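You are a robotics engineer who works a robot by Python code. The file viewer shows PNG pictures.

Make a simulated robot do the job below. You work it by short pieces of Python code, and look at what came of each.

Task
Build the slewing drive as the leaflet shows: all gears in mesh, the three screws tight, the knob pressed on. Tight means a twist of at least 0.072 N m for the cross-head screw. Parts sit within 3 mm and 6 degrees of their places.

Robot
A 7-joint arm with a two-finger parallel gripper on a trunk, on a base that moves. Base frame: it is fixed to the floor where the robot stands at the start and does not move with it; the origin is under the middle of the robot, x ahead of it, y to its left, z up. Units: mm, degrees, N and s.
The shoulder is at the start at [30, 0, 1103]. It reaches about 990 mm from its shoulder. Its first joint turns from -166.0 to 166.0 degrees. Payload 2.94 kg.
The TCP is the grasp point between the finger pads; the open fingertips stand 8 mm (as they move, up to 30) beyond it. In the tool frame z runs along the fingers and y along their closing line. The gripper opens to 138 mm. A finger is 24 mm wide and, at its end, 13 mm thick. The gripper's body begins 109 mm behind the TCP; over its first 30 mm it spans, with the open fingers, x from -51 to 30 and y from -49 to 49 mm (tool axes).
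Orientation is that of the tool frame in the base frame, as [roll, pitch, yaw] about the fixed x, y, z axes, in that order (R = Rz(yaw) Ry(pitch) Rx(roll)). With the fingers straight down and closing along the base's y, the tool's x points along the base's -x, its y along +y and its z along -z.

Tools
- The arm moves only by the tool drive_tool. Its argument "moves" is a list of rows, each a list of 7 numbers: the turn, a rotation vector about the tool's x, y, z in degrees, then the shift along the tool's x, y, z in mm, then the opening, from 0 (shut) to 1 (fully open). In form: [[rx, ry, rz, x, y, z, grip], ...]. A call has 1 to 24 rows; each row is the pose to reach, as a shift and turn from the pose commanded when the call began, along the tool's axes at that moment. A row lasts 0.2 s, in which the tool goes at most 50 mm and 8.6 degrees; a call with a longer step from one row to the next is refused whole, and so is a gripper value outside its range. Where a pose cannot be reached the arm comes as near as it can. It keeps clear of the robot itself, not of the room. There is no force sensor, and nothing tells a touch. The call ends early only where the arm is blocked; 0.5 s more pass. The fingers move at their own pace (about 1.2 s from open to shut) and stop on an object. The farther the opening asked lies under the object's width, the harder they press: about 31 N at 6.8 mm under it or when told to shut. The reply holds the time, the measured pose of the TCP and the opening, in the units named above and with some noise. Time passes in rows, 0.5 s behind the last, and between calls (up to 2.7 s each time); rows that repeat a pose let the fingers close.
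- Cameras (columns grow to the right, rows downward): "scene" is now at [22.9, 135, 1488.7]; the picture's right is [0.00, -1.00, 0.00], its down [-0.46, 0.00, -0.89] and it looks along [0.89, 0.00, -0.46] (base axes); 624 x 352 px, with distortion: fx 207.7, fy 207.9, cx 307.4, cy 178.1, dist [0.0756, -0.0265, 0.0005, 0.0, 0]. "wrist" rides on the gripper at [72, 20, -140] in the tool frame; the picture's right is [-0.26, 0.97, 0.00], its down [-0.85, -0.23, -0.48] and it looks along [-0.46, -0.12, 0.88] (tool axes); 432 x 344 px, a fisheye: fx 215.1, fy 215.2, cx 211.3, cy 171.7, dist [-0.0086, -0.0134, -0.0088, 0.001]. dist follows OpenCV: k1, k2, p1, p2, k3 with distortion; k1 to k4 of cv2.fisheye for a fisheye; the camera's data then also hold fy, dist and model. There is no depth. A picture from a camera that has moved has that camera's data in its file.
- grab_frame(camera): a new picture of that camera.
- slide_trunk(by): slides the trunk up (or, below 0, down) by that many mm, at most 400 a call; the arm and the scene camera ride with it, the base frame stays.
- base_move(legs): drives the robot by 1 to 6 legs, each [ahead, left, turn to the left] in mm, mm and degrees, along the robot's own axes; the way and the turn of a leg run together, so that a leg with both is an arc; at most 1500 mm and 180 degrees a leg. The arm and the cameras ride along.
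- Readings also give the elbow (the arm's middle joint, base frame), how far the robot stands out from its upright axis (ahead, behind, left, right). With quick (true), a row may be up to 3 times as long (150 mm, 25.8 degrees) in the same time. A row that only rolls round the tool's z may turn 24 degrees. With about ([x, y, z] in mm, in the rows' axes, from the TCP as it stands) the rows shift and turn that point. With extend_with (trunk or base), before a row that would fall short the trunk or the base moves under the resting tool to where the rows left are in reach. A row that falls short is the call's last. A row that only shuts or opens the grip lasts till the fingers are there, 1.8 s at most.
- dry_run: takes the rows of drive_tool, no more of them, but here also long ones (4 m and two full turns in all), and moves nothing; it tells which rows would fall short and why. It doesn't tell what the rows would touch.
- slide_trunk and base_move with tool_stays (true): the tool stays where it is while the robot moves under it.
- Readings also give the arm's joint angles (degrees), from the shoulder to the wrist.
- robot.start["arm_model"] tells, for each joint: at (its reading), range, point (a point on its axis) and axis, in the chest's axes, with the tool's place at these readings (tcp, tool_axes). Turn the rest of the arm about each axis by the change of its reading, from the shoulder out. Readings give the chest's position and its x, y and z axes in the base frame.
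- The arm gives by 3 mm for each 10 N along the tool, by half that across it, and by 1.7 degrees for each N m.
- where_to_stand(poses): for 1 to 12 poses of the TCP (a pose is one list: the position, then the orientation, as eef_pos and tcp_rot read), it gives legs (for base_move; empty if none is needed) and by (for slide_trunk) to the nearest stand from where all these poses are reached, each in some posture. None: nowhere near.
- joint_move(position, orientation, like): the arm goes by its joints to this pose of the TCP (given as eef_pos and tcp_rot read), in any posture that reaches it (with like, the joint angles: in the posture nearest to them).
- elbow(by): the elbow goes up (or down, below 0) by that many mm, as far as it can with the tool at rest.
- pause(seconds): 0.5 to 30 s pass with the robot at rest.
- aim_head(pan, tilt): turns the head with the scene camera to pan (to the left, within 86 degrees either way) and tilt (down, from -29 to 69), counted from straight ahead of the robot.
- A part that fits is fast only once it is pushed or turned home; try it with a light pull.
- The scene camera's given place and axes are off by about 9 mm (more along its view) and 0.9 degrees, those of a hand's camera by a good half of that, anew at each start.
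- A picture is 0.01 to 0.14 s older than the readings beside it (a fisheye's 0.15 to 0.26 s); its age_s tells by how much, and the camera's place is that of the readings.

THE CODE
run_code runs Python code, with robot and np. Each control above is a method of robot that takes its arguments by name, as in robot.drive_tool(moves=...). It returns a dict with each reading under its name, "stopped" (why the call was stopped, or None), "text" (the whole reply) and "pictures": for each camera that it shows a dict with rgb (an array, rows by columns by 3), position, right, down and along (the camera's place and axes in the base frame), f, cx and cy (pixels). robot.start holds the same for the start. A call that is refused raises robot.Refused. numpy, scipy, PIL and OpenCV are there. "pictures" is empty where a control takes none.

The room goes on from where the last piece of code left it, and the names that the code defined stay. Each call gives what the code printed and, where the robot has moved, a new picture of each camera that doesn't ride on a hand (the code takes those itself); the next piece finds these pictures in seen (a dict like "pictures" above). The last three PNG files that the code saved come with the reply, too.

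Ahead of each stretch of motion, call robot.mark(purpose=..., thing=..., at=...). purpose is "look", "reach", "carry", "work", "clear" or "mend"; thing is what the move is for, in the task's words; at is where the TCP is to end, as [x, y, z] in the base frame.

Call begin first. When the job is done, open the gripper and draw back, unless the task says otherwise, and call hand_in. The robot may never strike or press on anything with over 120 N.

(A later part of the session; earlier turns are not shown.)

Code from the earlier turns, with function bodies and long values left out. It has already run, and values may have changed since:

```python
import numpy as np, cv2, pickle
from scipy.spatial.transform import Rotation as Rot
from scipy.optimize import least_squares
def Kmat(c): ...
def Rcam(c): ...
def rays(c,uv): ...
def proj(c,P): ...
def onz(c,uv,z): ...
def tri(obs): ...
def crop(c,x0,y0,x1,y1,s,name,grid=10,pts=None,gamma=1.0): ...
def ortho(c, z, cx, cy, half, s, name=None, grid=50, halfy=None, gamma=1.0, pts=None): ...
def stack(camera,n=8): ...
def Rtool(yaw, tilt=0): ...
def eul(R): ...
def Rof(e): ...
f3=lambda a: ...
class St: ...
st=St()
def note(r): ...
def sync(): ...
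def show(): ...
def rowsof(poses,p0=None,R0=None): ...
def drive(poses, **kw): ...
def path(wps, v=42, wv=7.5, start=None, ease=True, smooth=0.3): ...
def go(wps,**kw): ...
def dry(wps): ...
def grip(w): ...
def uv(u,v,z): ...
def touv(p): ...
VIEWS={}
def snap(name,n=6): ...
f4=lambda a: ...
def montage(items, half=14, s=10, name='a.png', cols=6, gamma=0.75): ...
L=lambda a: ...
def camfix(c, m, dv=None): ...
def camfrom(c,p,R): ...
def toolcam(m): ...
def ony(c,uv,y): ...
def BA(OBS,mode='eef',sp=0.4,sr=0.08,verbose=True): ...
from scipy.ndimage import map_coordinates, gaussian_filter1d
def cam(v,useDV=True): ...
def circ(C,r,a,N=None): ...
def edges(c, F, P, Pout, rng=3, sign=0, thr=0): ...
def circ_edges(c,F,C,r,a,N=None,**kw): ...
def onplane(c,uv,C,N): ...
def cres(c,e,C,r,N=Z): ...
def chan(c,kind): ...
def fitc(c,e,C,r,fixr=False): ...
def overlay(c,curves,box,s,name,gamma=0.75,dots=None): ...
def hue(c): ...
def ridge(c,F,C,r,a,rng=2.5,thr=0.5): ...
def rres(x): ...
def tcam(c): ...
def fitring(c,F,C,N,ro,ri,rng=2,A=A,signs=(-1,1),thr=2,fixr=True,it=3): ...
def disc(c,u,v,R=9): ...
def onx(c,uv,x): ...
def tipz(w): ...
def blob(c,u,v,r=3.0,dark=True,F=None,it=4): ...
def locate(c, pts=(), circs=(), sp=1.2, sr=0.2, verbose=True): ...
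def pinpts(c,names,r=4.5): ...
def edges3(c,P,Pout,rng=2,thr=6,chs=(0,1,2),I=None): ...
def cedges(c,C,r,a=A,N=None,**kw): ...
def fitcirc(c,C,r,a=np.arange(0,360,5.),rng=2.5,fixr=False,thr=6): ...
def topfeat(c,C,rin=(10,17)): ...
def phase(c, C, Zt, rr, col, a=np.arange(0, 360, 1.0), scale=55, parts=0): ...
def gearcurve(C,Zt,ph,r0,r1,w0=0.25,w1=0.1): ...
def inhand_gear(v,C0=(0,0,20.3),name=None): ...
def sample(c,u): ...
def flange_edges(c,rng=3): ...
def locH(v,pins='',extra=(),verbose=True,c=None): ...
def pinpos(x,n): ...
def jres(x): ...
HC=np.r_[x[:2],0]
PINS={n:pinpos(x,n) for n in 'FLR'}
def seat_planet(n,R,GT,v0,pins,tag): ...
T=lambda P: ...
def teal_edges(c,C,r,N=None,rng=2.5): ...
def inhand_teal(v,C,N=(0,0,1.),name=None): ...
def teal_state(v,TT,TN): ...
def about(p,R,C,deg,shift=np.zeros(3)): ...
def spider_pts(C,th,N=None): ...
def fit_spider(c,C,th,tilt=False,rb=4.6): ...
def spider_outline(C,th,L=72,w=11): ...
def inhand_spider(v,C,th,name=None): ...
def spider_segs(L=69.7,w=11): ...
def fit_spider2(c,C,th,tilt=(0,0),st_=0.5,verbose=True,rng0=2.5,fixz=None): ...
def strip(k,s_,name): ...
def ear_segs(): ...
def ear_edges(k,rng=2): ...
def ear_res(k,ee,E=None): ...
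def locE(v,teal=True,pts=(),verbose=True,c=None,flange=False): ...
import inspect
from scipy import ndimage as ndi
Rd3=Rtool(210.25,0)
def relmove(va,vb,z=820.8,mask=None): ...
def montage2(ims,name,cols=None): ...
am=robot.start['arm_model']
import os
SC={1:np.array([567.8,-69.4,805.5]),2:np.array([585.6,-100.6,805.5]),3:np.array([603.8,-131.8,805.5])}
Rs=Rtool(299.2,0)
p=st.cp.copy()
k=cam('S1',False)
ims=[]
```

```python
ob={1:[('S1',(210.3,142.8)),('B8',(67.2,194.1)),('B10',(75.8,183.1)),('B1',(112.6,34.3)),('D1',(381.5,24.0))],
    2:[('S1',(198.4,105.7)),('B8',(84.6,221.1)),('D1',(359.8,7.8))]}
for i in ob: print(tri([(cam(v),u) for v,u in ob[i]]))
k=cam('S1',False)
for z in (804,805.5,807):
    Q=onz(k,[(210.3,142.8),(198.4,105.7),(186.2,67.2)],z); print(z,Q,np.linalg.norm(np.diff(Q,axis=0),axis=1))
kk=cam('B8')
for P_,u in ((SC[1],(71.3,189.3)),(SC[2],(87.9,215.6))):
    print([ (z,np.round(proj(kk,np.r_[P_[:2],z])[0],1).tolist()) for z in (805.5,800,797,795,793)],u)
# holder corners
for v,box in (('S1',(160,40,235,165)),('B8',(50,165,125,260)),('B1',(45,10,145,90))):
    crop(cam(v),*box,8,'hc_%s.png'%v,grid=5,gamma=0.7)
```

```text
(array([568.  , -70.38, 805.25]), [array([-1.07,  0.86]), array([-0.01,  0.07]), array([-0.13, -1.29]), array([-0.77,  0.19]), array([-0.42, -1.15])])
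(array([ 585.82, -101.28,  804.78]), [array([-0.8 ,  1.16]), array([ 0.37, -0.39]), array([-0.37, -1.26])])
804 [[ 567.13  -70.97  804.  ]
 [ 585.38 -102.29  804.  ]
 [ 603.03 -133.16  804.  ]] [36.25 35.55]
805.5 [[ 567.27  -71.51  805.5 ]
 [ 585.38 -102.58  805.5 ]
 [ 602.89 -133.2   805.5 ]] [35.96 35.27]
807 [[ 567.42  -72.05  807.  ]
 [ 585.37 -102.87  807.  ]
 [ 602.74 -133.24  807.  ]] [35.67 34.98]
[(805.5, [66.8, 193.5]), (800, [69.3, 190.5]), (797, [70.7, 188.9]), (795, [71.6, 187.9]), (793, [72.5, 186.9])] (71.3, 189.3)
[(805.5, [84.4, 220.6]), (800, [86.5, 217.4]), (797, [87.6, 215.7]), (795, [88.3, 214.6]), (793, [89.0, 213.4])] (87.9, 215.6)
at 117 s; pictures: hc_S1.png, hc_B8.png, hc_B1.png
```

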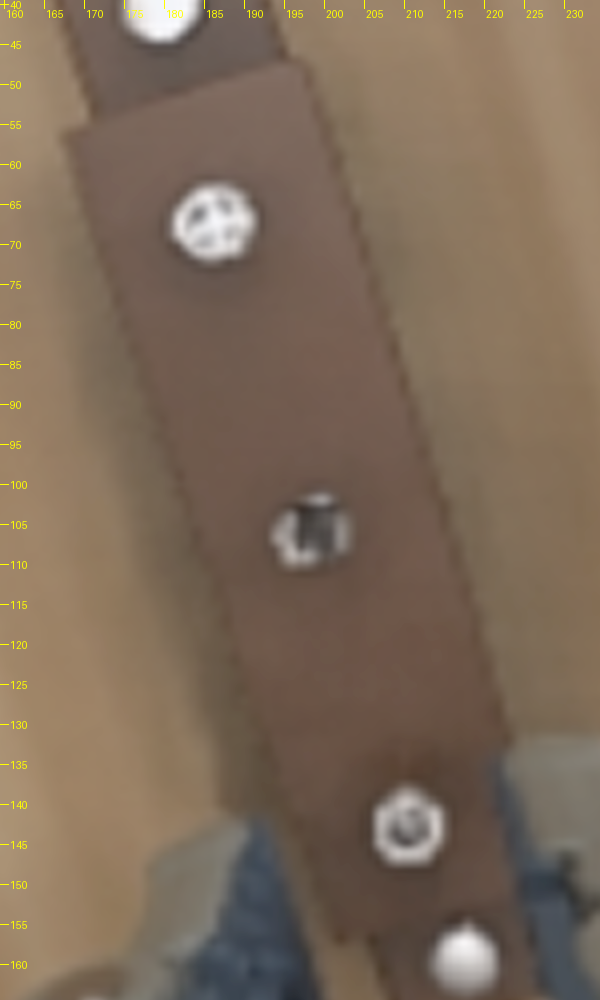

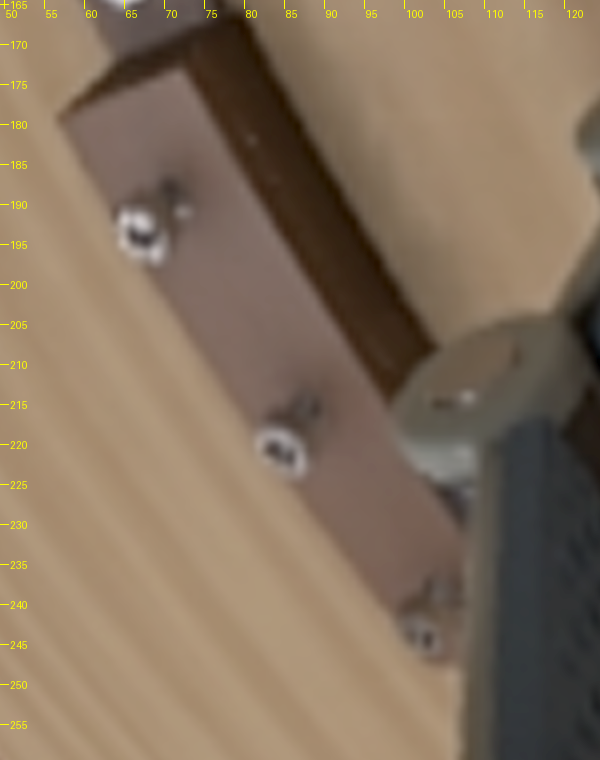

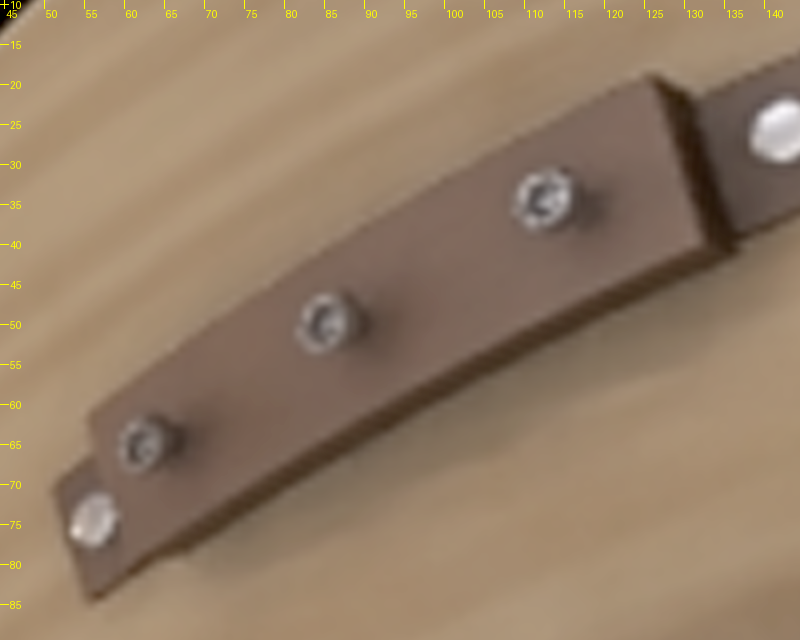

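```python
cB8,cB1,cS1=cam('B8'),cam('B1'),cam('S1',False)
print(tri([(cB8,(72.6,172.6)),(cB1,(132.3,39.0))]))
print(tri([(cB8,(56.9,179.5)),(cB1,(125.8,18.6))]))
print(tri([(cS1,(196.9,46.6)),(cB1,(55.5,61.0)),(cB8,(104.5,248.5))]))
print(tri([(cS1,(201.3,157.0)),(cB1,(132.3,39.0)),(cB8,(72.6,172.6))]))
print(onz(cB8,[(80.0,165.3)],781.3),onz(cB1,[(137,40.5)],781.3))
for z in (792,794,796): print(z,onz(cB8,[(72.6,172.6)],z),onz(cB1,[(132.3,39.0)],z))
# screw 1 in the tool frame
tc=tcam(VIEWS['S1'])
for d in (41.5,42.7,44): print(d,onz(tc,[(210.3,142.8),(198.4,105.7),(186.2,67.2)],d))
```

```text
(array([570.76, -50.58, 793.78]), [array([-0.02, -0.07]), array([-0.07,  0.02])])
(array([548.19, -63.53, 795.32]), [array([-0.08, -0.25]), array([-0.25,  0.09])])
(array([ 599.75, -153.64,  794.13]), [array([-0.6 , -0.35]), array([-0.5 ,  0.29]), array([-0.58, -0.81])])
(array([571.  , -50.5 , 793.96]), [array([0.31, 0.13]), array([-0.1 ,  0.23]), array([ 0.07, -0.01])])
[[572.98 -48.35 781.3 ]] [[571.09 -49.3  781.3 ]]
792 [[569.52 -51.97 792.  ]] [[570.6  -51.19 792.  ]]
794 [[570.93 -50.5  794.  ]] [[570.74 -50.43 794.  ]]
796 [[572.35 -49.02 796.  ]] [[570.89 -49.66 796.  ]]
41.5 [[ 1.35  0.63 41.5 ]
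 [37.1   0.01 41.5 ]
 [72.1  -0.32 41.5 ]]
42.7 [[ 0.91  0.52 42.7 ]
 [36.9  -0.11 42.7 ]
 [72.12 -0.44 42.7 ]]
44 [[ 0.43  0.39 44.  ]
 [36.67 -0.24 44.  ]
 [72.15 -0.57 44.  ]]
at 117 s; pictures: none, as the robot has not moved
```

```python
def headc(c,u0,rad=7,bg=None,show=False):
    # centre of a screw head by its outline against the background
    I=c['rgb'].astype(float); f=I[...,2]-0.55*I[...,0]
    u=np.array(u0,float)
    for it in range(4):
        a=np.radians(np.arange(0,360,10.)); d=np.stack([np.cos(a),np.sin(a)],1); s=np.arange(2.5,rad,0.1)
        q=u+s[None,:,None]*d[:,None,:]; g=gaussian_filter1d(map_coordinates(f,[q[...,1],q[...,0]],order=3),3,axis=1,order=1)
        i=g.argmin(1); e=u+s[i][:,None]*d; wgt=np.sqrt(np.clip(-g.min(1),0,None)); wgt/=wgt.max()
        S=least_squares(lambda x:(np.linalg.norm(e-x[:2],axis=1)-x[2])*np.minimum(1,wgt*1.5),np.r_[u,4.5],loss='cauchy',f_scale=0.3); u=S.x[:2]
    return u,S.x[2]
print([headc(VIEWS['S1'],u) for u in [(210.3,142.8),(198.4,105.7),(186.2,67.2)]])
pg=np.array([567.8,-70.1,826.0])
go([(pg,Rs,grip(17))],v=9)
c=snap('S2',8); tc=tcam(c); print(st.r['chest axes'][2])
for i in (0,36,72):
    u,r=headc(c,proj(tc,[i+0.3,0,20.8])[0]); print(u,r,onz(tc,[u],20.8))
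overlay(tc,[circ(np.array([0,0,20.8]),4.25,np.arange(0,360,15.))],(180,120,240,180),14,'s1.png')
```

```text
[(array([210.52, 143.04]), np.float64(4.306102612674323)), (array([198.57, 105.8 ]), np.float64(4.533731762284958)), (array([186.19,  67.33]), np.float64(4.6368936001607794))]
NOTE None ["joints allow a turn about the tool's z of: [350.0, -110.0]"]
t 118.2 pos [567.1 -69.6 825.9] rot [179.8, -0.3, -60.7] w 17.6 q [55.7, 36.0, 30.4, 120.1, -34.1, 32.7, -90.7] | cmd-meas [ 0.7 -0.5  0.1] [ 0.36 -0.03 -0.1 ] stopped None
[0.0, 0.0, 1.0]
[210.69 153.41] 4.703093433491769 [[-0.11  0.43 20.8 ]]
[198.25 112.09] 4.838841076013971 [[35.86  0.54 20.8 ]]
[183.42  68.58] 5.151749928576905 [[71.31 -0.47 20.8 ]]
at 118 s; pictures: scene, s1.png
```

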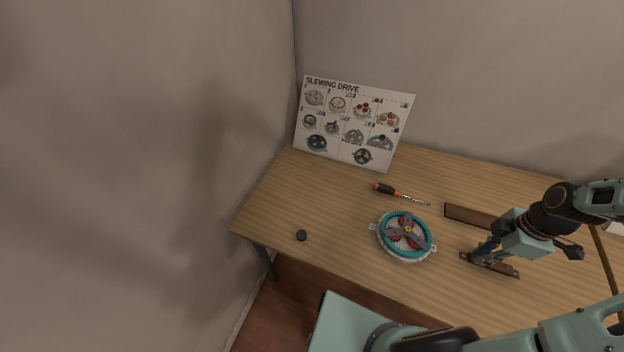

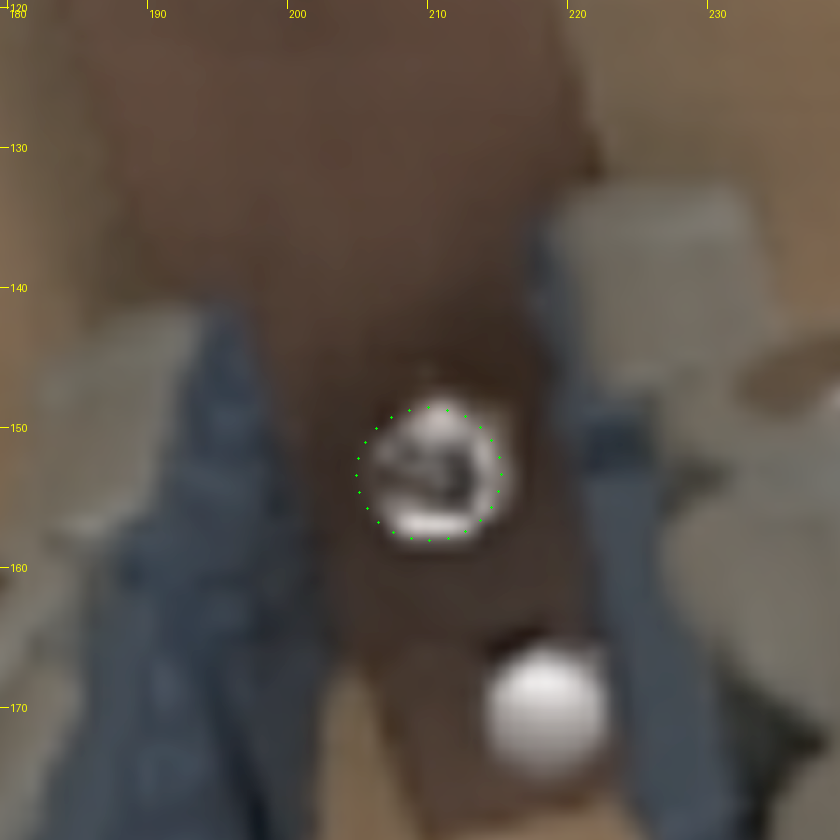

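```python
gs=grip(2)
drive([(pg,Rs,gs)])
c=snap('S3',8); tc=tcam(c); print(st.r['chest axes'][2])
im1=overlay(tc,[circ(np.array([0,0,20.8]),4.0,np.arange(0,360,15.))],(190,125,235,175),12,None)
if st.w>4:
    robot.mark(purpose='carry',thing='first screw',at=[456,63.5,866])
    go([(pg+[0,0,24],Rs,gs)],v=10)
    c=snap('S4',8); tc=tcam(c)
    im2=overlay(tc,[circ(np.array([0,0,20.8]),4.0,np.arange(0,360,15.)),np.array([[0,0,z] for z in (25,30,35,40,45)])],(190,125,235,175),12,None)
    montage2([im1,im2],'s1.png')
else: im1.save('s1.png')
```

```text
NOTE None ["joints allow a turn about the tool's z of: [350.0, -110.0]"]
t 119.0 pos [567.1 -69.6 825.8] rot [179.8, -0.3, -60.7] w 9.4 q [55.6, 36.0, 30.4, 120.1, -34.1, 32.7, -90.7] | cmd-meas [ 0.7 -0.5  0.2] [ 0.36 -0.03 -0.1 ] stopped None
[0.0, 0.0, 1.0]
NOTE None ["joints allow a turn about the tool's z of: [350.0, -110.0]"]
t 120.2 pos [568.2 -70.7 850.6] rot [179.9, -0.3, -60.8] w 9.4 q [57.9, 32.9, 33.1, 120.1, -31.2, 35.7, -93.1] | cmd-meas [-0.4  0.6 -0.6] [0.31 0.06 0.  ] stopped None
at 120 s; pictures: scene, s1.png
```

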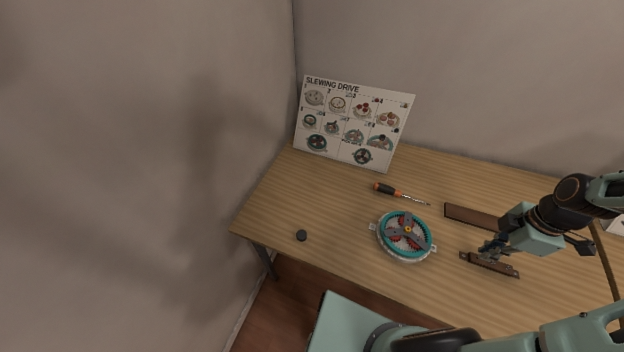

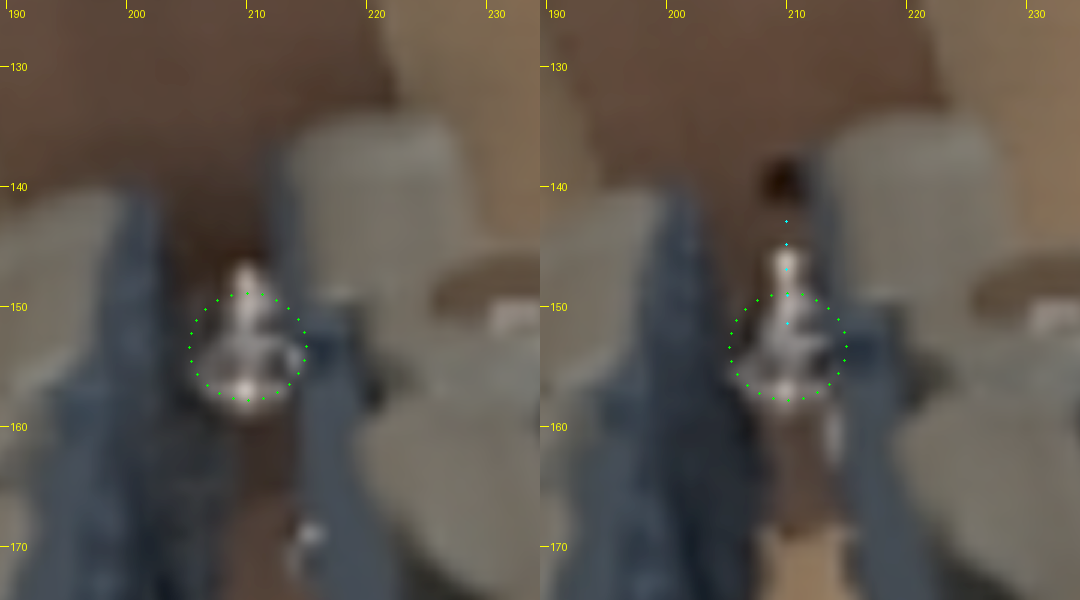

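```python
def darkc(c,u0,rad=4.5):
    I=c['rgb'].astype(float).mean(2); u=np.array(u0,float)
    for it in range(5):
        gx,gy=np.meshgrid(np.arange(-rad,rad+.01,.25),np.arange(-rad,rad+.01,.25)); m=np.hypot(gx,gy)<=rad
        v=map_coordinates(I,[u[1]+gy,u[0]+gx],order=3); bg=np.median(v[m&(np.hypot(gx,gy)>rad-1)])
        w=np.clip(bg-v-0.15*(bg-v[m].min()),0,None)*m; u=u+np.array([(w*gx).sum(),(w*gy).sum()])/w.sum()
    return u
t3,t4=tcam(VIEWS['S3']),tcam(VIEWS['S4'])
h3=[headc(t3,proj(t3,[i,0,20.8])[0])[0] for i in (36,71.5)]; h4=[headc(t4,proj(t4,[i,0,45.3])[0])[0] for i in (36,71.5)]
print(onz(t3,h3,20.8)); print(onz(t4,h4,45.3)); u=darkc(t4,(209.8,139.3),3.2); print(u,onz(t4,[u,(209.7,139.4)],56.3))
print(onz(t3,[(210.0,153.5)],20.8))
print([(d,proj(t3,[1.8,0,d])[0].round(1).tolist()) for d in (31,33,35,37,39)])
```

```text
[[35.97  0.42 20.8 ]
 [71.31 -0.68 20.8 ]]
[[35.38 -0.53 45.3 ]
 [71.23 -1.17 45.3 ]]
[209.81 139.85] [[-0.99 -0.43 56.3 ]
 [-0.51 -0.4  56.3 ]]
[[-0.03 -0.14 20.8 ]]
[(31, [209.5, 146.8]), (33, [209.5, 146.0]), (35, [209.5, 145.1]), (37, [209.5, 144.3]), (39, [209.5, 143.5])]
at 120 s; pictures: none, as the robot has not moved
```

```python
HOLE={n:np.r_[PINS[n][:2]+[0.4,0.45],831.0] for n in PINS}
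RL=Rtool(330,0)
robot.mark(purpose='carry',thing='first screw',at=[423.9,120.1,861])
go([(np.array([545,-40,886.]),Rtool(304,0),gs),(np.array([430,112,893.]),RL,gs),(np.r_[HOLE['L'][:2],876],RL,gs)],v=40,wv=8)
c=snap('S5',8); k=locE('S5',teal=False,flange=True)
Csp,thsp,tl=fit_spider3(k,np.r_[HC[:2],831],30.1,st_=0.2); print(Csp-HC)
tc=tcam(c)
overlay(tc,[circ(np.array([0,0,20.8]),4.0,np.arange(0,360,15.)),np.array([[0,0,z] for z in (25,30,35,40,45)])],(190,125,235,175),16,'s1.png')
crop(k,90,0,320,210,4.5,'s0.png',grid=20,gamma=0.7)
```

```text
NOTE None ["joints allow a turn about the tool's z of: [350.0, -120.0]"]
t 122.4 pos [423.8 121.  876.5] rot [179.8, 0.0, -30.2] w 9.4 q [38.3, 22.4, 48.2, 136.1, -32.0, 32.9, -85.3] | cmd-meas [ 0.1  -0.84 -0.5 ] [ 0.17 -0.1   0.2 ] stopped None
  locE: tool [424.49 119.5  875.2 ] vs reading [ 0.69 -1.5  -1.3 ] rot [-0.16 -0.07 -0.05] ears [-0.02, -0.01, -0.03] teal 0 
spider [456.42  99.47 831.18] tilt [-0.01  0.  ] th 30.57 grow 0.15 n 73 0 med 0.11
[  0.43  -1.52 831.18]
at 122 s; pictures: scene, s1.png, s0.png
```

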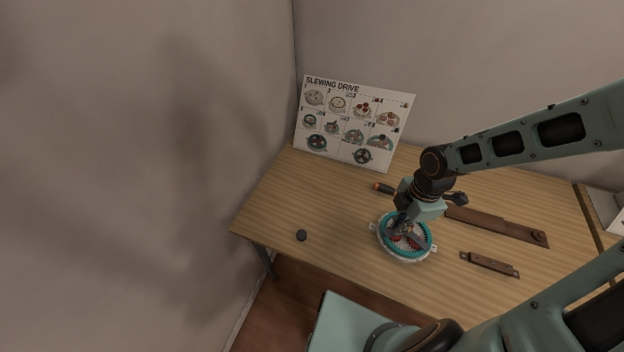

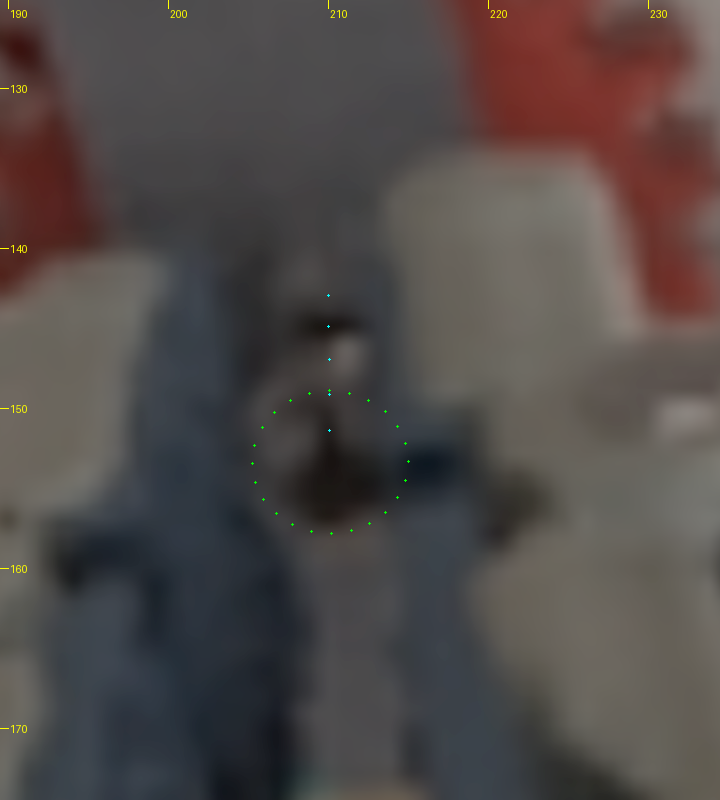

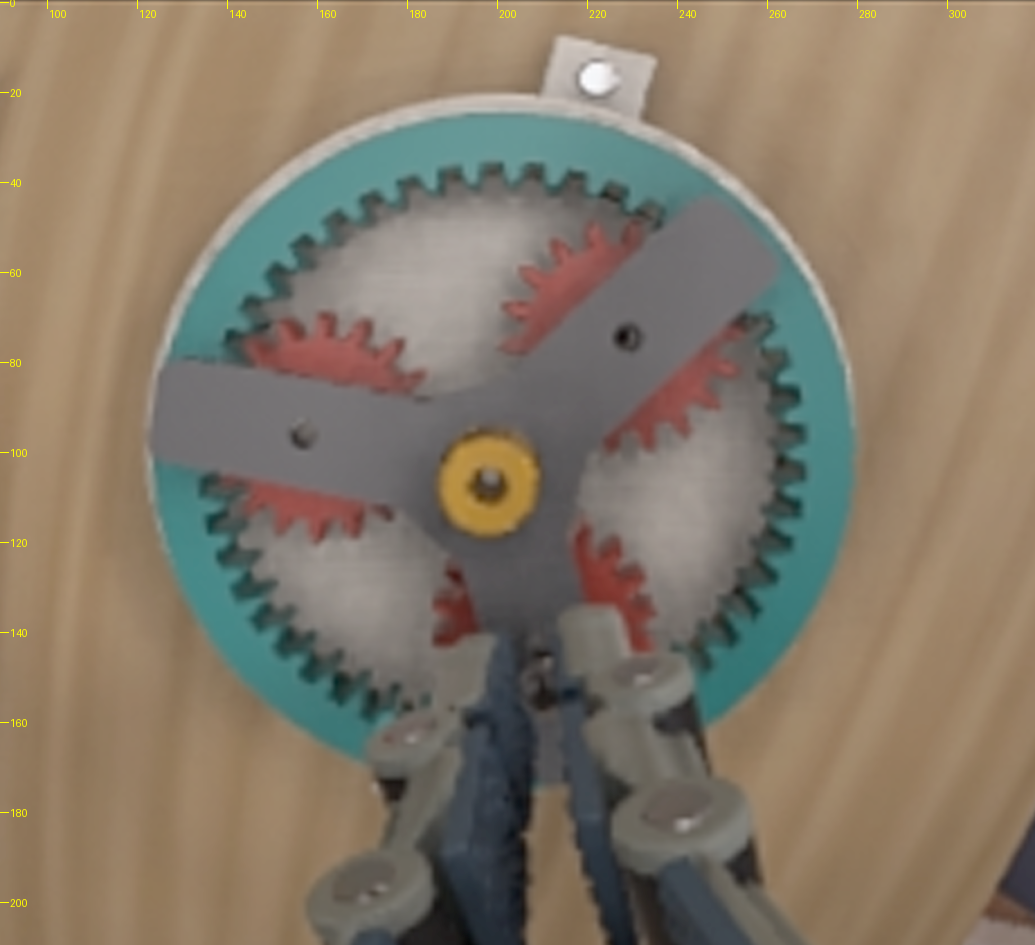

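```python
def spid(v,verbose=True,z=831.0,fixz=None,C0=None):
    k=cam(v,False); c=VIEWS[v]
    C,th,tl=fit_spider3(k,np.r_[HC[:2]+0.4,z] if C0 is None else C0,30.1,st_=0.15,verbose=verbose,fixz=fixz,rng0=3)
    H=dict(zip('FLR',spider_pts(C,th))); 
    return k,C,th,H
k,C,th,H=spid('S5'); c=VIEWS['S5']
print('hole L tool',c['R'].T@(H['L']-c['p']),'world d',H['L']-c['p'])
for n in 'FR':
    u=darkc(k,proj(k,H[n])[0],4.5); print(n,proj(k,H[n]),u)
for fz in (830,832,834):
    k,C2,th2,H2=spid('S5',fixz=fz); print(fz,c['R'].T@(H2['L']-c['p']))
overlay(k,[spider_outline(C,th)]+[circ(H[n],2.65,np.arange(0,360,30.)) for n in H],(115,35,270,165),7,'s0.png')
```

```text
spider [455.87 102.22 830.96] tilt [-0.01  0.12] th 30.02 grow 0.09 n 84 0 med 0.13
hole L tool [-0.34  0.08 45.54] world d [ -0.41  -0.04 -45.54]
F [[157.09  96.05]] [156.3  97.2]
R [[229.16  74.65]] [228.73  74.53]
spider [455.94 102.25 830.  ] tilt [-0.01  0.04] th 30.03 grow 0.32 n 82 0 med 0.09
830 [-0.29  0.03 46.5 ]
spider [455.78 102.13 832.  ] tilt [-0.03  0.03] th 30.04 grow -0.17 n 84 0 med 0.09
832 [-0.37  0.23 44.5 ]
spider [455.89 102.22 830.81] tilt [-0.02  0.06] th 30.02 grow 0.13 n 84 0 med 0.13
834 [-0.32  0.07 45.69]
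at 122 s; pictures: s0.png
```

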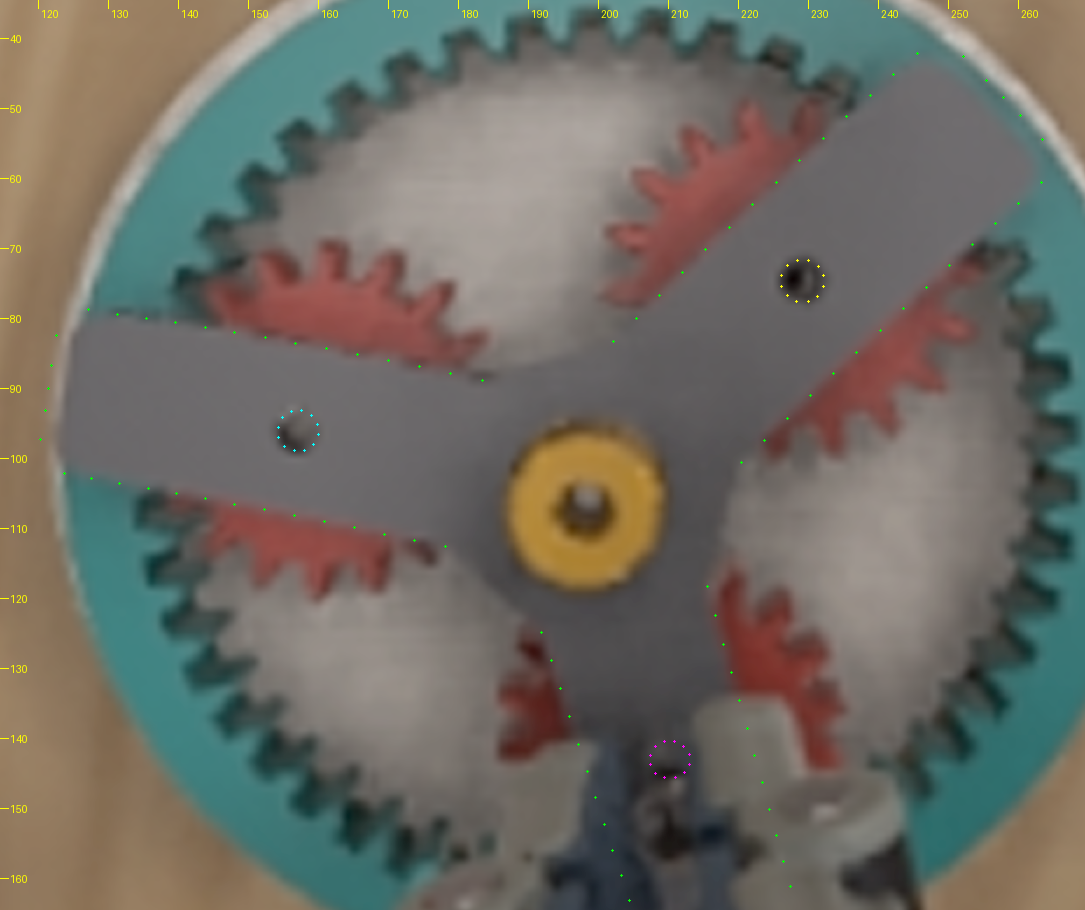

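```python
pi_=np.r_[st.cp[:2],861.8]
go([(pi_,RL,gs)],v=4.5)
print(st.r['chest axes'][2])
c=snap('S6',8); k,C,th,H=spid('S6'); print('hole L tool',c['R'].T@(H['L']-c['p']))
ims=[overlay(tcam(VIEWS[v]),[circ(np.array([0,0,20.8]),4.0,np.arange(0,360,15.))],(195,135,225,165),16,None,gamma=0.6) for v in('S5','S6')]
montage2(ims,'s1.png')
```

```text
NOTE None ["joints allow a turn about the tool's z of: [350.0, -120.0]"]
t 123.5 pos [423.8 121.1 861.7] rot [179.8, 0.0, -30.2] w 9.4 q [35.4, 24.5, 45.1, 136.4, -35.3, 30.9, -82.3] | cmd-meas [ 0.1  -0.94  0.1 ] [ 0.17 -0.1   0.2 ] stopped None
[0.0001, 0.0001, 1.0]
spider [456.92  99.97 840.9 ] tilt [-0. -0.] th 30.4 grow 0.02 n 6 0 med 0.04
hole L tool [ 1.76  1.92 20.81]
at 124 s; pictures: scene, s1.png
```

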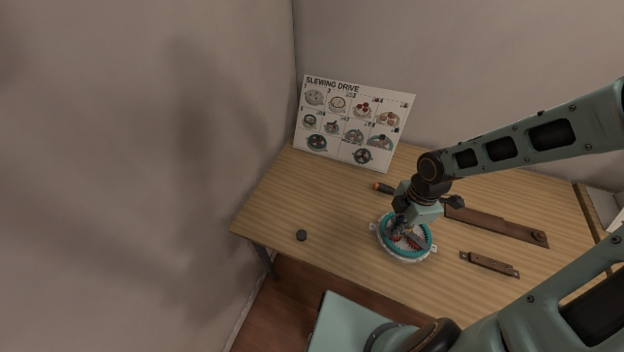

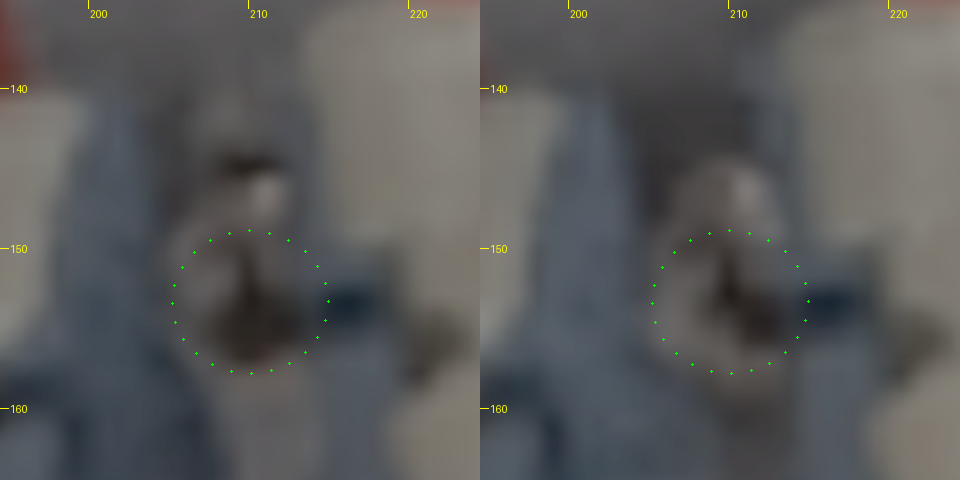

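```python
robot.mark(purpose='clear',thing='first screw',at=list(pi_+[0,0,1.5]))
drive([(pi_+[0,0,1.2],RL,grip(18))])
c=snap('S7',8)
ims=[overlay(tcam(VIEWS[v]),[circ(np.array([0,0,20.8]),4.0,np.arange(0,360,15.))],(195,135,225,165),16,None,gamma=0.6) for v in('S6','S7')]
montage2(ims,'s1.png')
crop(VIEWS['S7'],90,0,320,210,4.5,'s0.png',grid=20,gamma=0.7)
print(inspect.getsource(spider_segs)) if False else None
print(VIEWS['S6']['rgb'][100,160],VIEWS['S6']['rgb'][60,240],VIEWS['S5']['rgb'][100,165])
```

```text
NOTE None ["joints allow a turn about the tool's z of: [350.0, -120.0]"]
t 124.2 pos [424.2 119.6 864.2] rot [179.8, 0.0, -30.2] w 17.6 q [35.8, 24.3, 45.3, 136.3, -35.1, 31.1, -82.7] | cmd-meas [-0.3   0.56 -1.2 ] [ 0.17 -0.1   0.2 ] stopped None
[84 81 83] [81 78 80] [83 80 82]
at 124 s; pictures: scene, s1.png, s0.png
```

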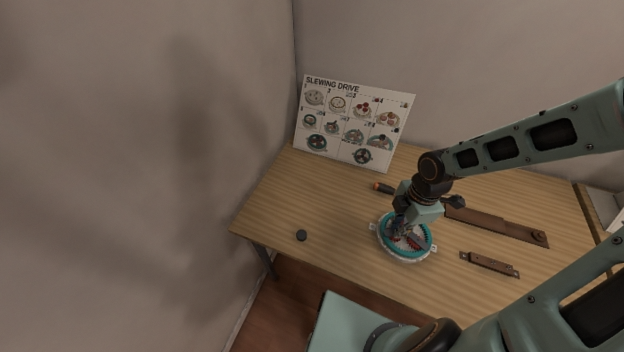

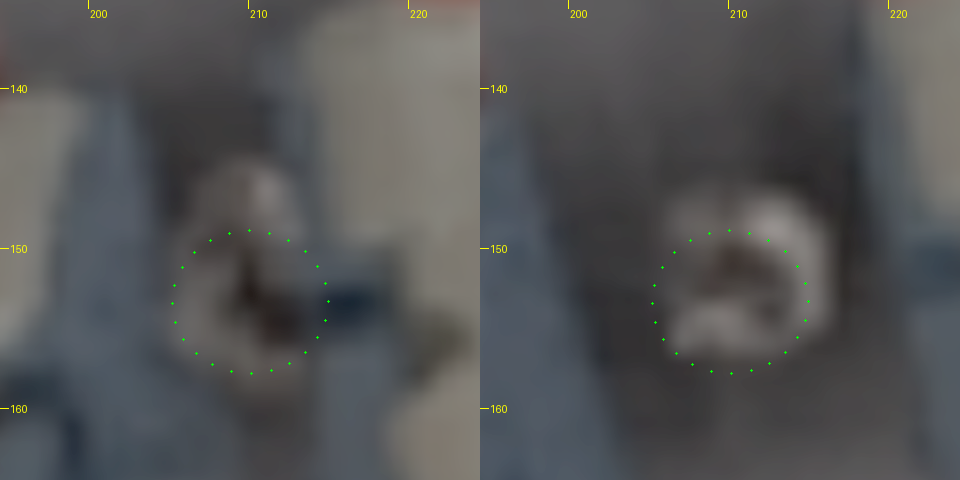

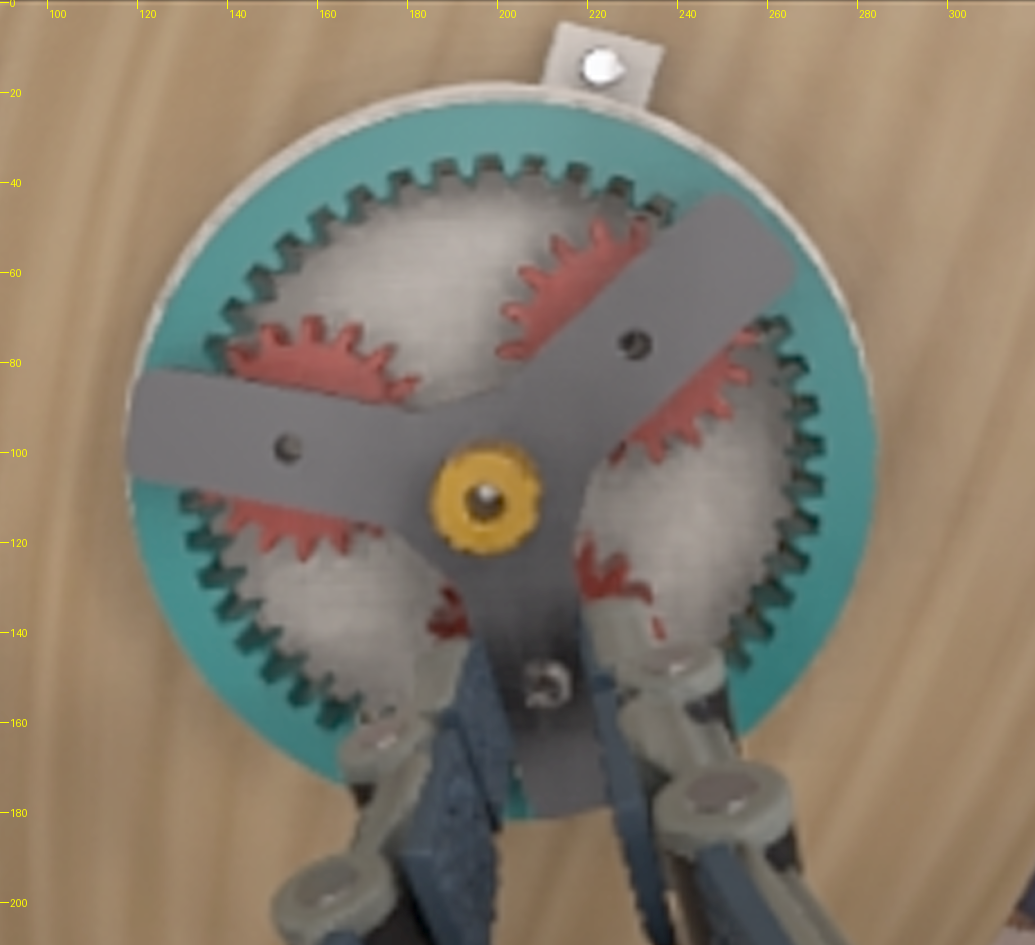

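```python
def spid(v,verbose=True,z=831.0,fixz=None,C0=None):
    k=cam(v,False); c=VIEWS[v]; best=None
    # start from the hub's colour centre
    I=k['rgb'].astype(float); m=((I[...,0]-I[...,2])>60)&((I[...,1]-I[...,2])>38)
    u0=proj(k,np.r_[HC[:2],843.5])[0]; yy,xx=np.mgrid[:344,:432]; m&=np.hypot(xx-u0[0],yy-u0[1])<18
    if C0 is None:
        C0=np.r_[HC[:2]+0.4,z]
        if m.sum()>200:
            m=ndi.binary_fill_holes(m); ys,xs=np.nonzero(m); C0=np.r_[onz(k,[(xs.mean(),ys.mean())],z+12)[0][:2],z]
    C,th,tl=fit_spider3(k,C0,30.1,st_=0.1,verbose=False,fixz=z,rng0=2.5)
    C,th,tl=fit_spider3(k,C,th,st_=0.15,verbose=verbose,fixz=fixz,rng0=1.5)
    H=dict(zip('FLR',spider_pts(C,th))); 
    return k,C,th,H
for v in ('S5','S6','S7'):
    k,C,th,H=spid(v); c=VIEWS[v]; print('hole L tool',c['R'].T@(H['L']-c['p']))
tc=tcam(VIEWS['S7'])
for d in (22,23,24,25): print(onz(tc,[(211.2,152.0)],d))
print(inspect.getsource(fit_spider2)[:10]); print(spider_segs()[0])
```

```text
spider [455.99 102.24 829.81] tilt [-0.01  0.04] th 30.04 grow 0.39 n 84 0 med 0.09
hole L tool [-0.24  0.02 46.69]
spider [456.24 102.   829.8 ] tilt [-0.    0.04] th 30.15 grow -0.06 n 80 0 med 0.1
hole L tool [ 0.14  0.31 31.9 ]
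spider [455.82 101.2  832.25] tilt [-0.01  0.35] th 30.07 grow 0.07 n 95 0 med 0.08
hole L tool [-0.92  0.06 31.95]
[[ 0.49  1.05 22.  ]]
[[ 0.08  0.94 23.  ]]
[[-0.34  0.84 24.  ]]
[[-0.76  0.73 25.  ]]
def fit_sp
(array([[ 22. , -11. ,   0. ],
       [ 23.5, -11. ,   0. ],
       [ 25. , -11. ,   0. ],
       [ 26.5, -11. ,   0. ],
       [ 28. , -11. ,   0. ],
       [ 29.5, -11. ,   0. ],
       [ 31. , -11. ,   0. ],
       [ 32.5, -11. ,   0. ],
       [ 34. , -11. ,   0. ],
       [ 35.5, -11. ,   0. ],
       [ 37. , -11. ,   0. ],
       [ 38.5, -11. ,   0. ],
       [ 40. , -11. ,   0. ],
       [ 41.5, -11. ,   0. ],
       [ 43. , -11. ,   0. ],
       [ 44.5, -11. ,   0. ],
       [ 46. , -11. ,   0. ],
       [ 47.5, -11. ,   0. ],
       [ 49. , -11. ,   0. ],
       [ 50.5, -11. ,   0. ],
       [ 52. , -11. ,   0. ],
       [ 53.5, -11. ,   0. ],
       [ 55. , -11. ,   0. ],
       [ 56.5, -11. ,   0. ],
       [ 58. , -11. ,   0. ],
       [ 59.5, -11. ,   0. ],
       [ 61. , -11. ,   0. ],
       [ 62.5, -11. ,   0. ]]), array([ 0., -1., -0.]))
at 124 s; pictures: none, as the robot has not moved
```

```python
def roll(p0,yaw0,deg,g,dz=0,step=23.9,p1=None):
    n=int(np.ceil(abs(deg)/step)); p1=p0+[0,0,dz] if p1 is None else p1
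    return [(p0+(p1-p0)*(i/n),Rtool(yaw0+deg*i/n,0),g) for i in range(1,n+1)]
pt=np.r_[st.cp[:2]+[-0.35,-0.6],862.6]
robot.mark(purpose='work',thing='first screw',at=list(pt))
gt=grip(3)
drive([(pt,RL,grip(18)),(pt,RL,gt)])
c=snap('S8',8)
try:
    drive([(pt-[0,0,1],RL,gt)]+roll(pt-[0,0,1],330,-238,gt))
except robot.Refused as e: print(e)
print(st.r['chest axes'][2])
c=snap('S9',8)
ims=[overlay(tcam(VIEWS[v]),[circ(np.array([0,0,22.5]),4.0,np.arange(0,360,15.))],(195,135,225,165),16,None,gamma=0.6) for v in('S8','S9')]
montage2(ims,'s1.png')
crop(VIEWS['S9'],90,50,320,260,4.5,'s0.png',grid=20,gamma=0.7)
```

```text
NOTE None ["joints allow a turn about the tool's z of: [350.0, -120.0]"]
t 125.1 pos [424.  119.4 864.2] rot [180.0, -0.1, -30.2] w 8.9 q [35.9, 24.2, 45.4, 136.5, -35.1, 30.8, -82.7] | cmd-meas [-0.45  0.16 -1.6 ] [0.05 0.09 0.2 ] stopped None
NOTE None ["joints allow a turn about the tool's z of: [110.0, -360.0]"]
t 127.7 pos [424.  119.3 863.7] rot [-180.0, -0.1, 91.8] w 8.9 q [-16.3, 18.5, -12.5, 136.6, 9.4, 25.6, 113.3] | cmd-meas [-0.45  0.26 -2.1 ] [-0.1 -0.   0.2] stopped None
[-0.0001, 0.0001, 1.0]
at 128 s; pictures: scene, s1.png, s0.png
```

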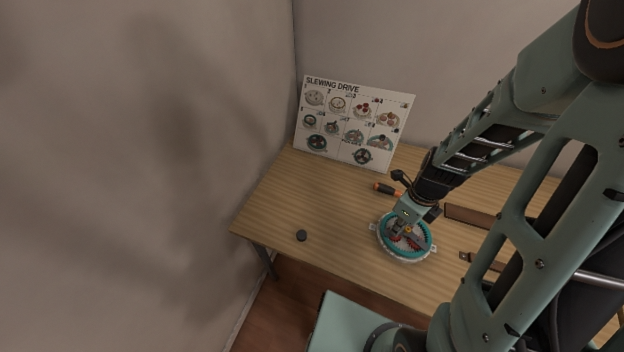

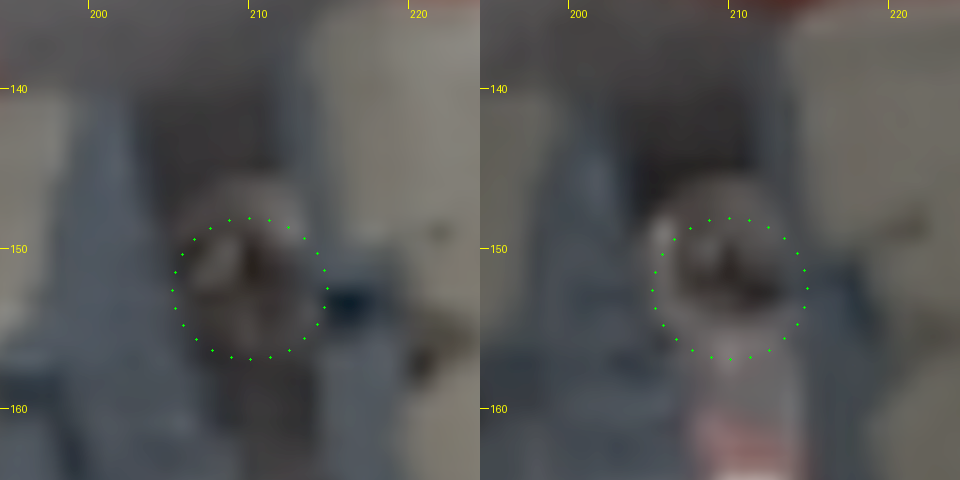

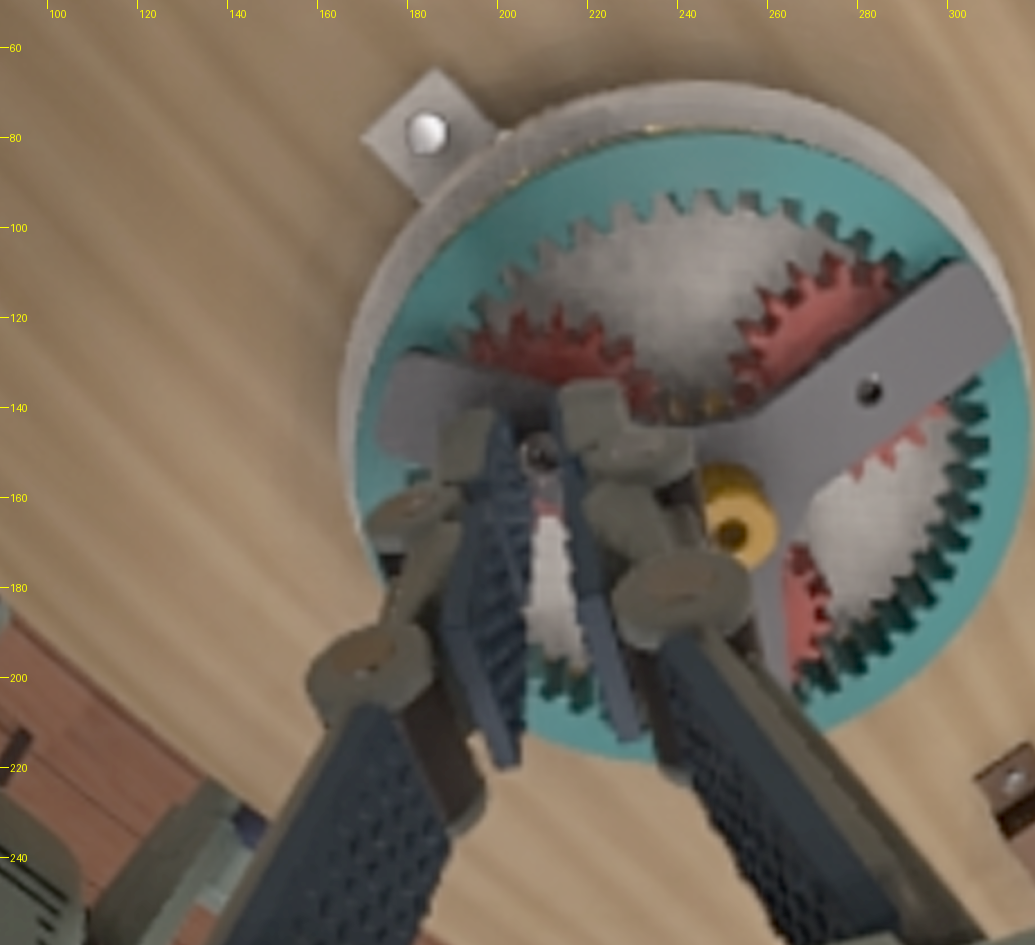

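```python
def relmove2(va,vb,z=820.8,dbg=False):
    a,b=cam(va,False),cam(vb,False)
    A_=a['rgb'].astype(np.float32); B_=b['rgb'].astype(np.float32)
    g=lambda I:cv2.GaussianBlur(I[...,1]-0.8*I[...,0],(0,0),0.7)
    m=(A_[...,1]-A_[...,0]>22)&(A_[...,2]-A_[...,1]<8); m[235:]=False
    m=cv2.morphologyEx(m.astype(np.uint8),cv2.MORPH_OPEN,np.ones((3,3),np.uint8))
    m=cv2.dilate(m,np.ones((5,5),np.uint8))>0
    fm=np.zeros((344,432),np.uint8); cv2.fillPoly(fm,[np.array([(178,136),(240,128),(262,170),(320,270),(120,280),(152,190)])],1); m&=fm==0
    ys,xs=np.nonzero(m); P=onz(a,np.c_[xs,ys],z)
    keep=np.ones(len(P),bool)
    for an in (30,150,270):
        e=np.array([np.cos(np.radians(an)),np.sin(np.radians(an)),0]); n=np.array([-e[1],e[0],0]); Q=onz(a,np.c_[xs,ys],831)-HC
        keep&=~((Q@e>0)&(np.abs(Q@n)<15))
    ys,xs,P=ys[keep],xs[keep],P[keep]; ga=g(A_)[ys,xs]; GB=g(B_); p0=VIEWS[va]['p']
    def res(x):
        Q=(P-p0-x[:3])@Rot.from_euler('z',-x[3],degrees=True).as_matrix().T+p0
        u=proj(a,Q); return map_coordinates(GB,[u[:,1],u[:,0]],order=1)*x[4]+x[5]-ga
    x0=np.r_[VIEWS[vb]['cp']-VIEWS[va]['cp'],0,1,0]
    S=least_squares(res,x0,loss='soft_l1',f_scale=3,x_scale=[1,1,1,1,.1,5],diff_step=1e-3); return S.x[:4]
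R92=st.cR.copy()
drive([(pt+[0,0,2],R92,gt),(pt+[0,0,5.5],R92,gt)])
print(st.r['chest axes'][2])
c=snap('S10',8); print(relmove2('S9','S10'), relmove2('S6','S7'), relmove2('S7','S8'))
ims=[overlay(tcam(VIEWS[v]),[circ(np.array([0,0,22.5]),4.0,np.arange(0,360,15.))],(195,135,225,165),16,None,gamma=0.6) for v in('S9','S10')]
montage2(ims,'s1.png')
```

```text
NOTE None ["joints allow a turn about the tool's z of: [110.0, -360.0]"]
t 128.4 pos [422.6 120.7 864.8] rot [179.9, -0.2, 92.1] w 8.9 q [-16.5, 18.1, -12.7, 136.7, 9.1, 25.9, 113.4] | cmd-meas [ 0.95 -1.14  3.3 ] [-0.2   0.09 -0.1 ] stopped None
[0.0006, 0.0004, 1.0]
[ 0.12 -0.02  0.64 -2.3 ] [ 0.77 -0.6  -0.24  0.04] [-0.13  0.02  0.04  0.  ]
at 128 s; pictures: scene, s1.png
```

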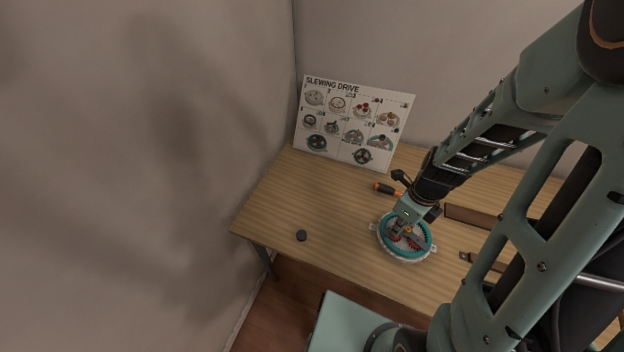

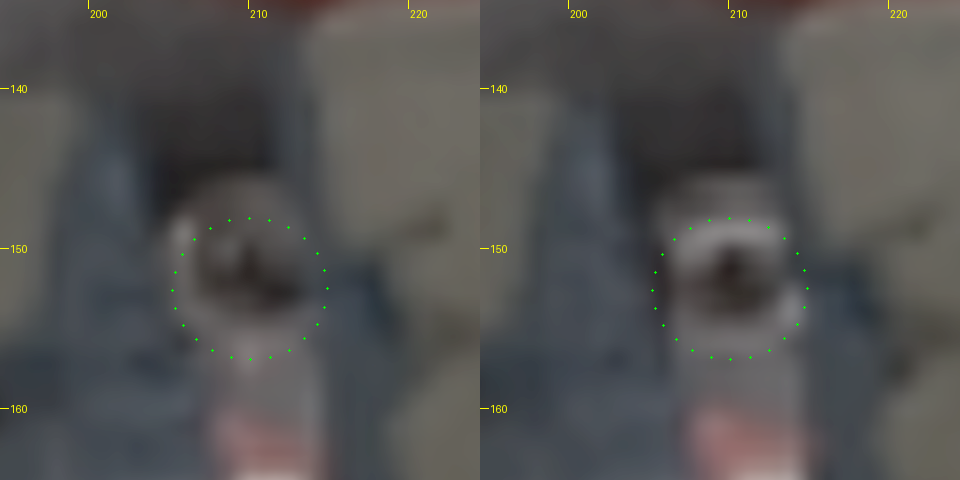

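```python
go_=grip(17)
pt=np.r_[pt[:2],861.6]
robot.mark(purpose='work',thing='first screw',at=list(pt))
drive([(pt+[0,0,2],R92,gt),(pt+[0,0,1],R92,go_)]+roll(pt+[0,0,1],92,333,go_,dz=-1))
Ra=st.cR.copy()
drive([(pt,Ra,gt)]); c=snap('S11',8); print(st.r['chest axes'][2])
drive(roll(pt,425,-406,gt,dz=-0.5)); print(st.r['chest axes'][2])
ims=[overlay(tcam(VIEWS[v]),[circ(np.array([0,0,22.5]),4.0,np.arange(0,360,15.))],(195,135,225,165),16,None,gamma=0.6) for v in('S11',)]
montage2(ims,'s1.png')
```

```text
NOTE None ["joints allow a turn about the tool's z of: [360.0, -20.0]"]
t 132.3 pos [422.6 119.7 860.4] rot [-179.8, 0.2, 65.4] w 17.3 q [52.0, 36.7, 65.5, 136.5, -55.3, 41.3, -160.5] | cmd-meas [ 0.95 -0.14  1.2 ] [ 0.1  -0.27 -0.4 ] stopped None
NOTE None ["joints allow a turn about the tool's z of: [360.0, -20.0]"]
t 133.5 pos [423.1 119.4 860.2] rot [-179.8, 0.2, 64.9] w 9.1 q [51.9, 36.6, 65.3, 136.4, -55.2, 41.2, -160.1] | cmd-meas [0.45 0.16 1.4 ] [ 0.1  -0.27  0.1 ] stopped None
[0.0003, 0.0, 1.0]
NOTE None ["joints allow a turn about the tool's z of: [40.0, -360.0]"]
t 137.3 pos [423.8 119.8 860.2] rot [-179.9, -0.2, 18.7] w 9.1 q [-37.0, 21.7, -35.1, 136.9, 27.5, 27.6, 169.6] | cmd-meas [-0.25 -0.24  0.9 ] [-0.16  0.16  0.3 ] stopped None
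[0.0006, 0.0001, 1.0]
at 137 s; pictures: scene, s1.png
```

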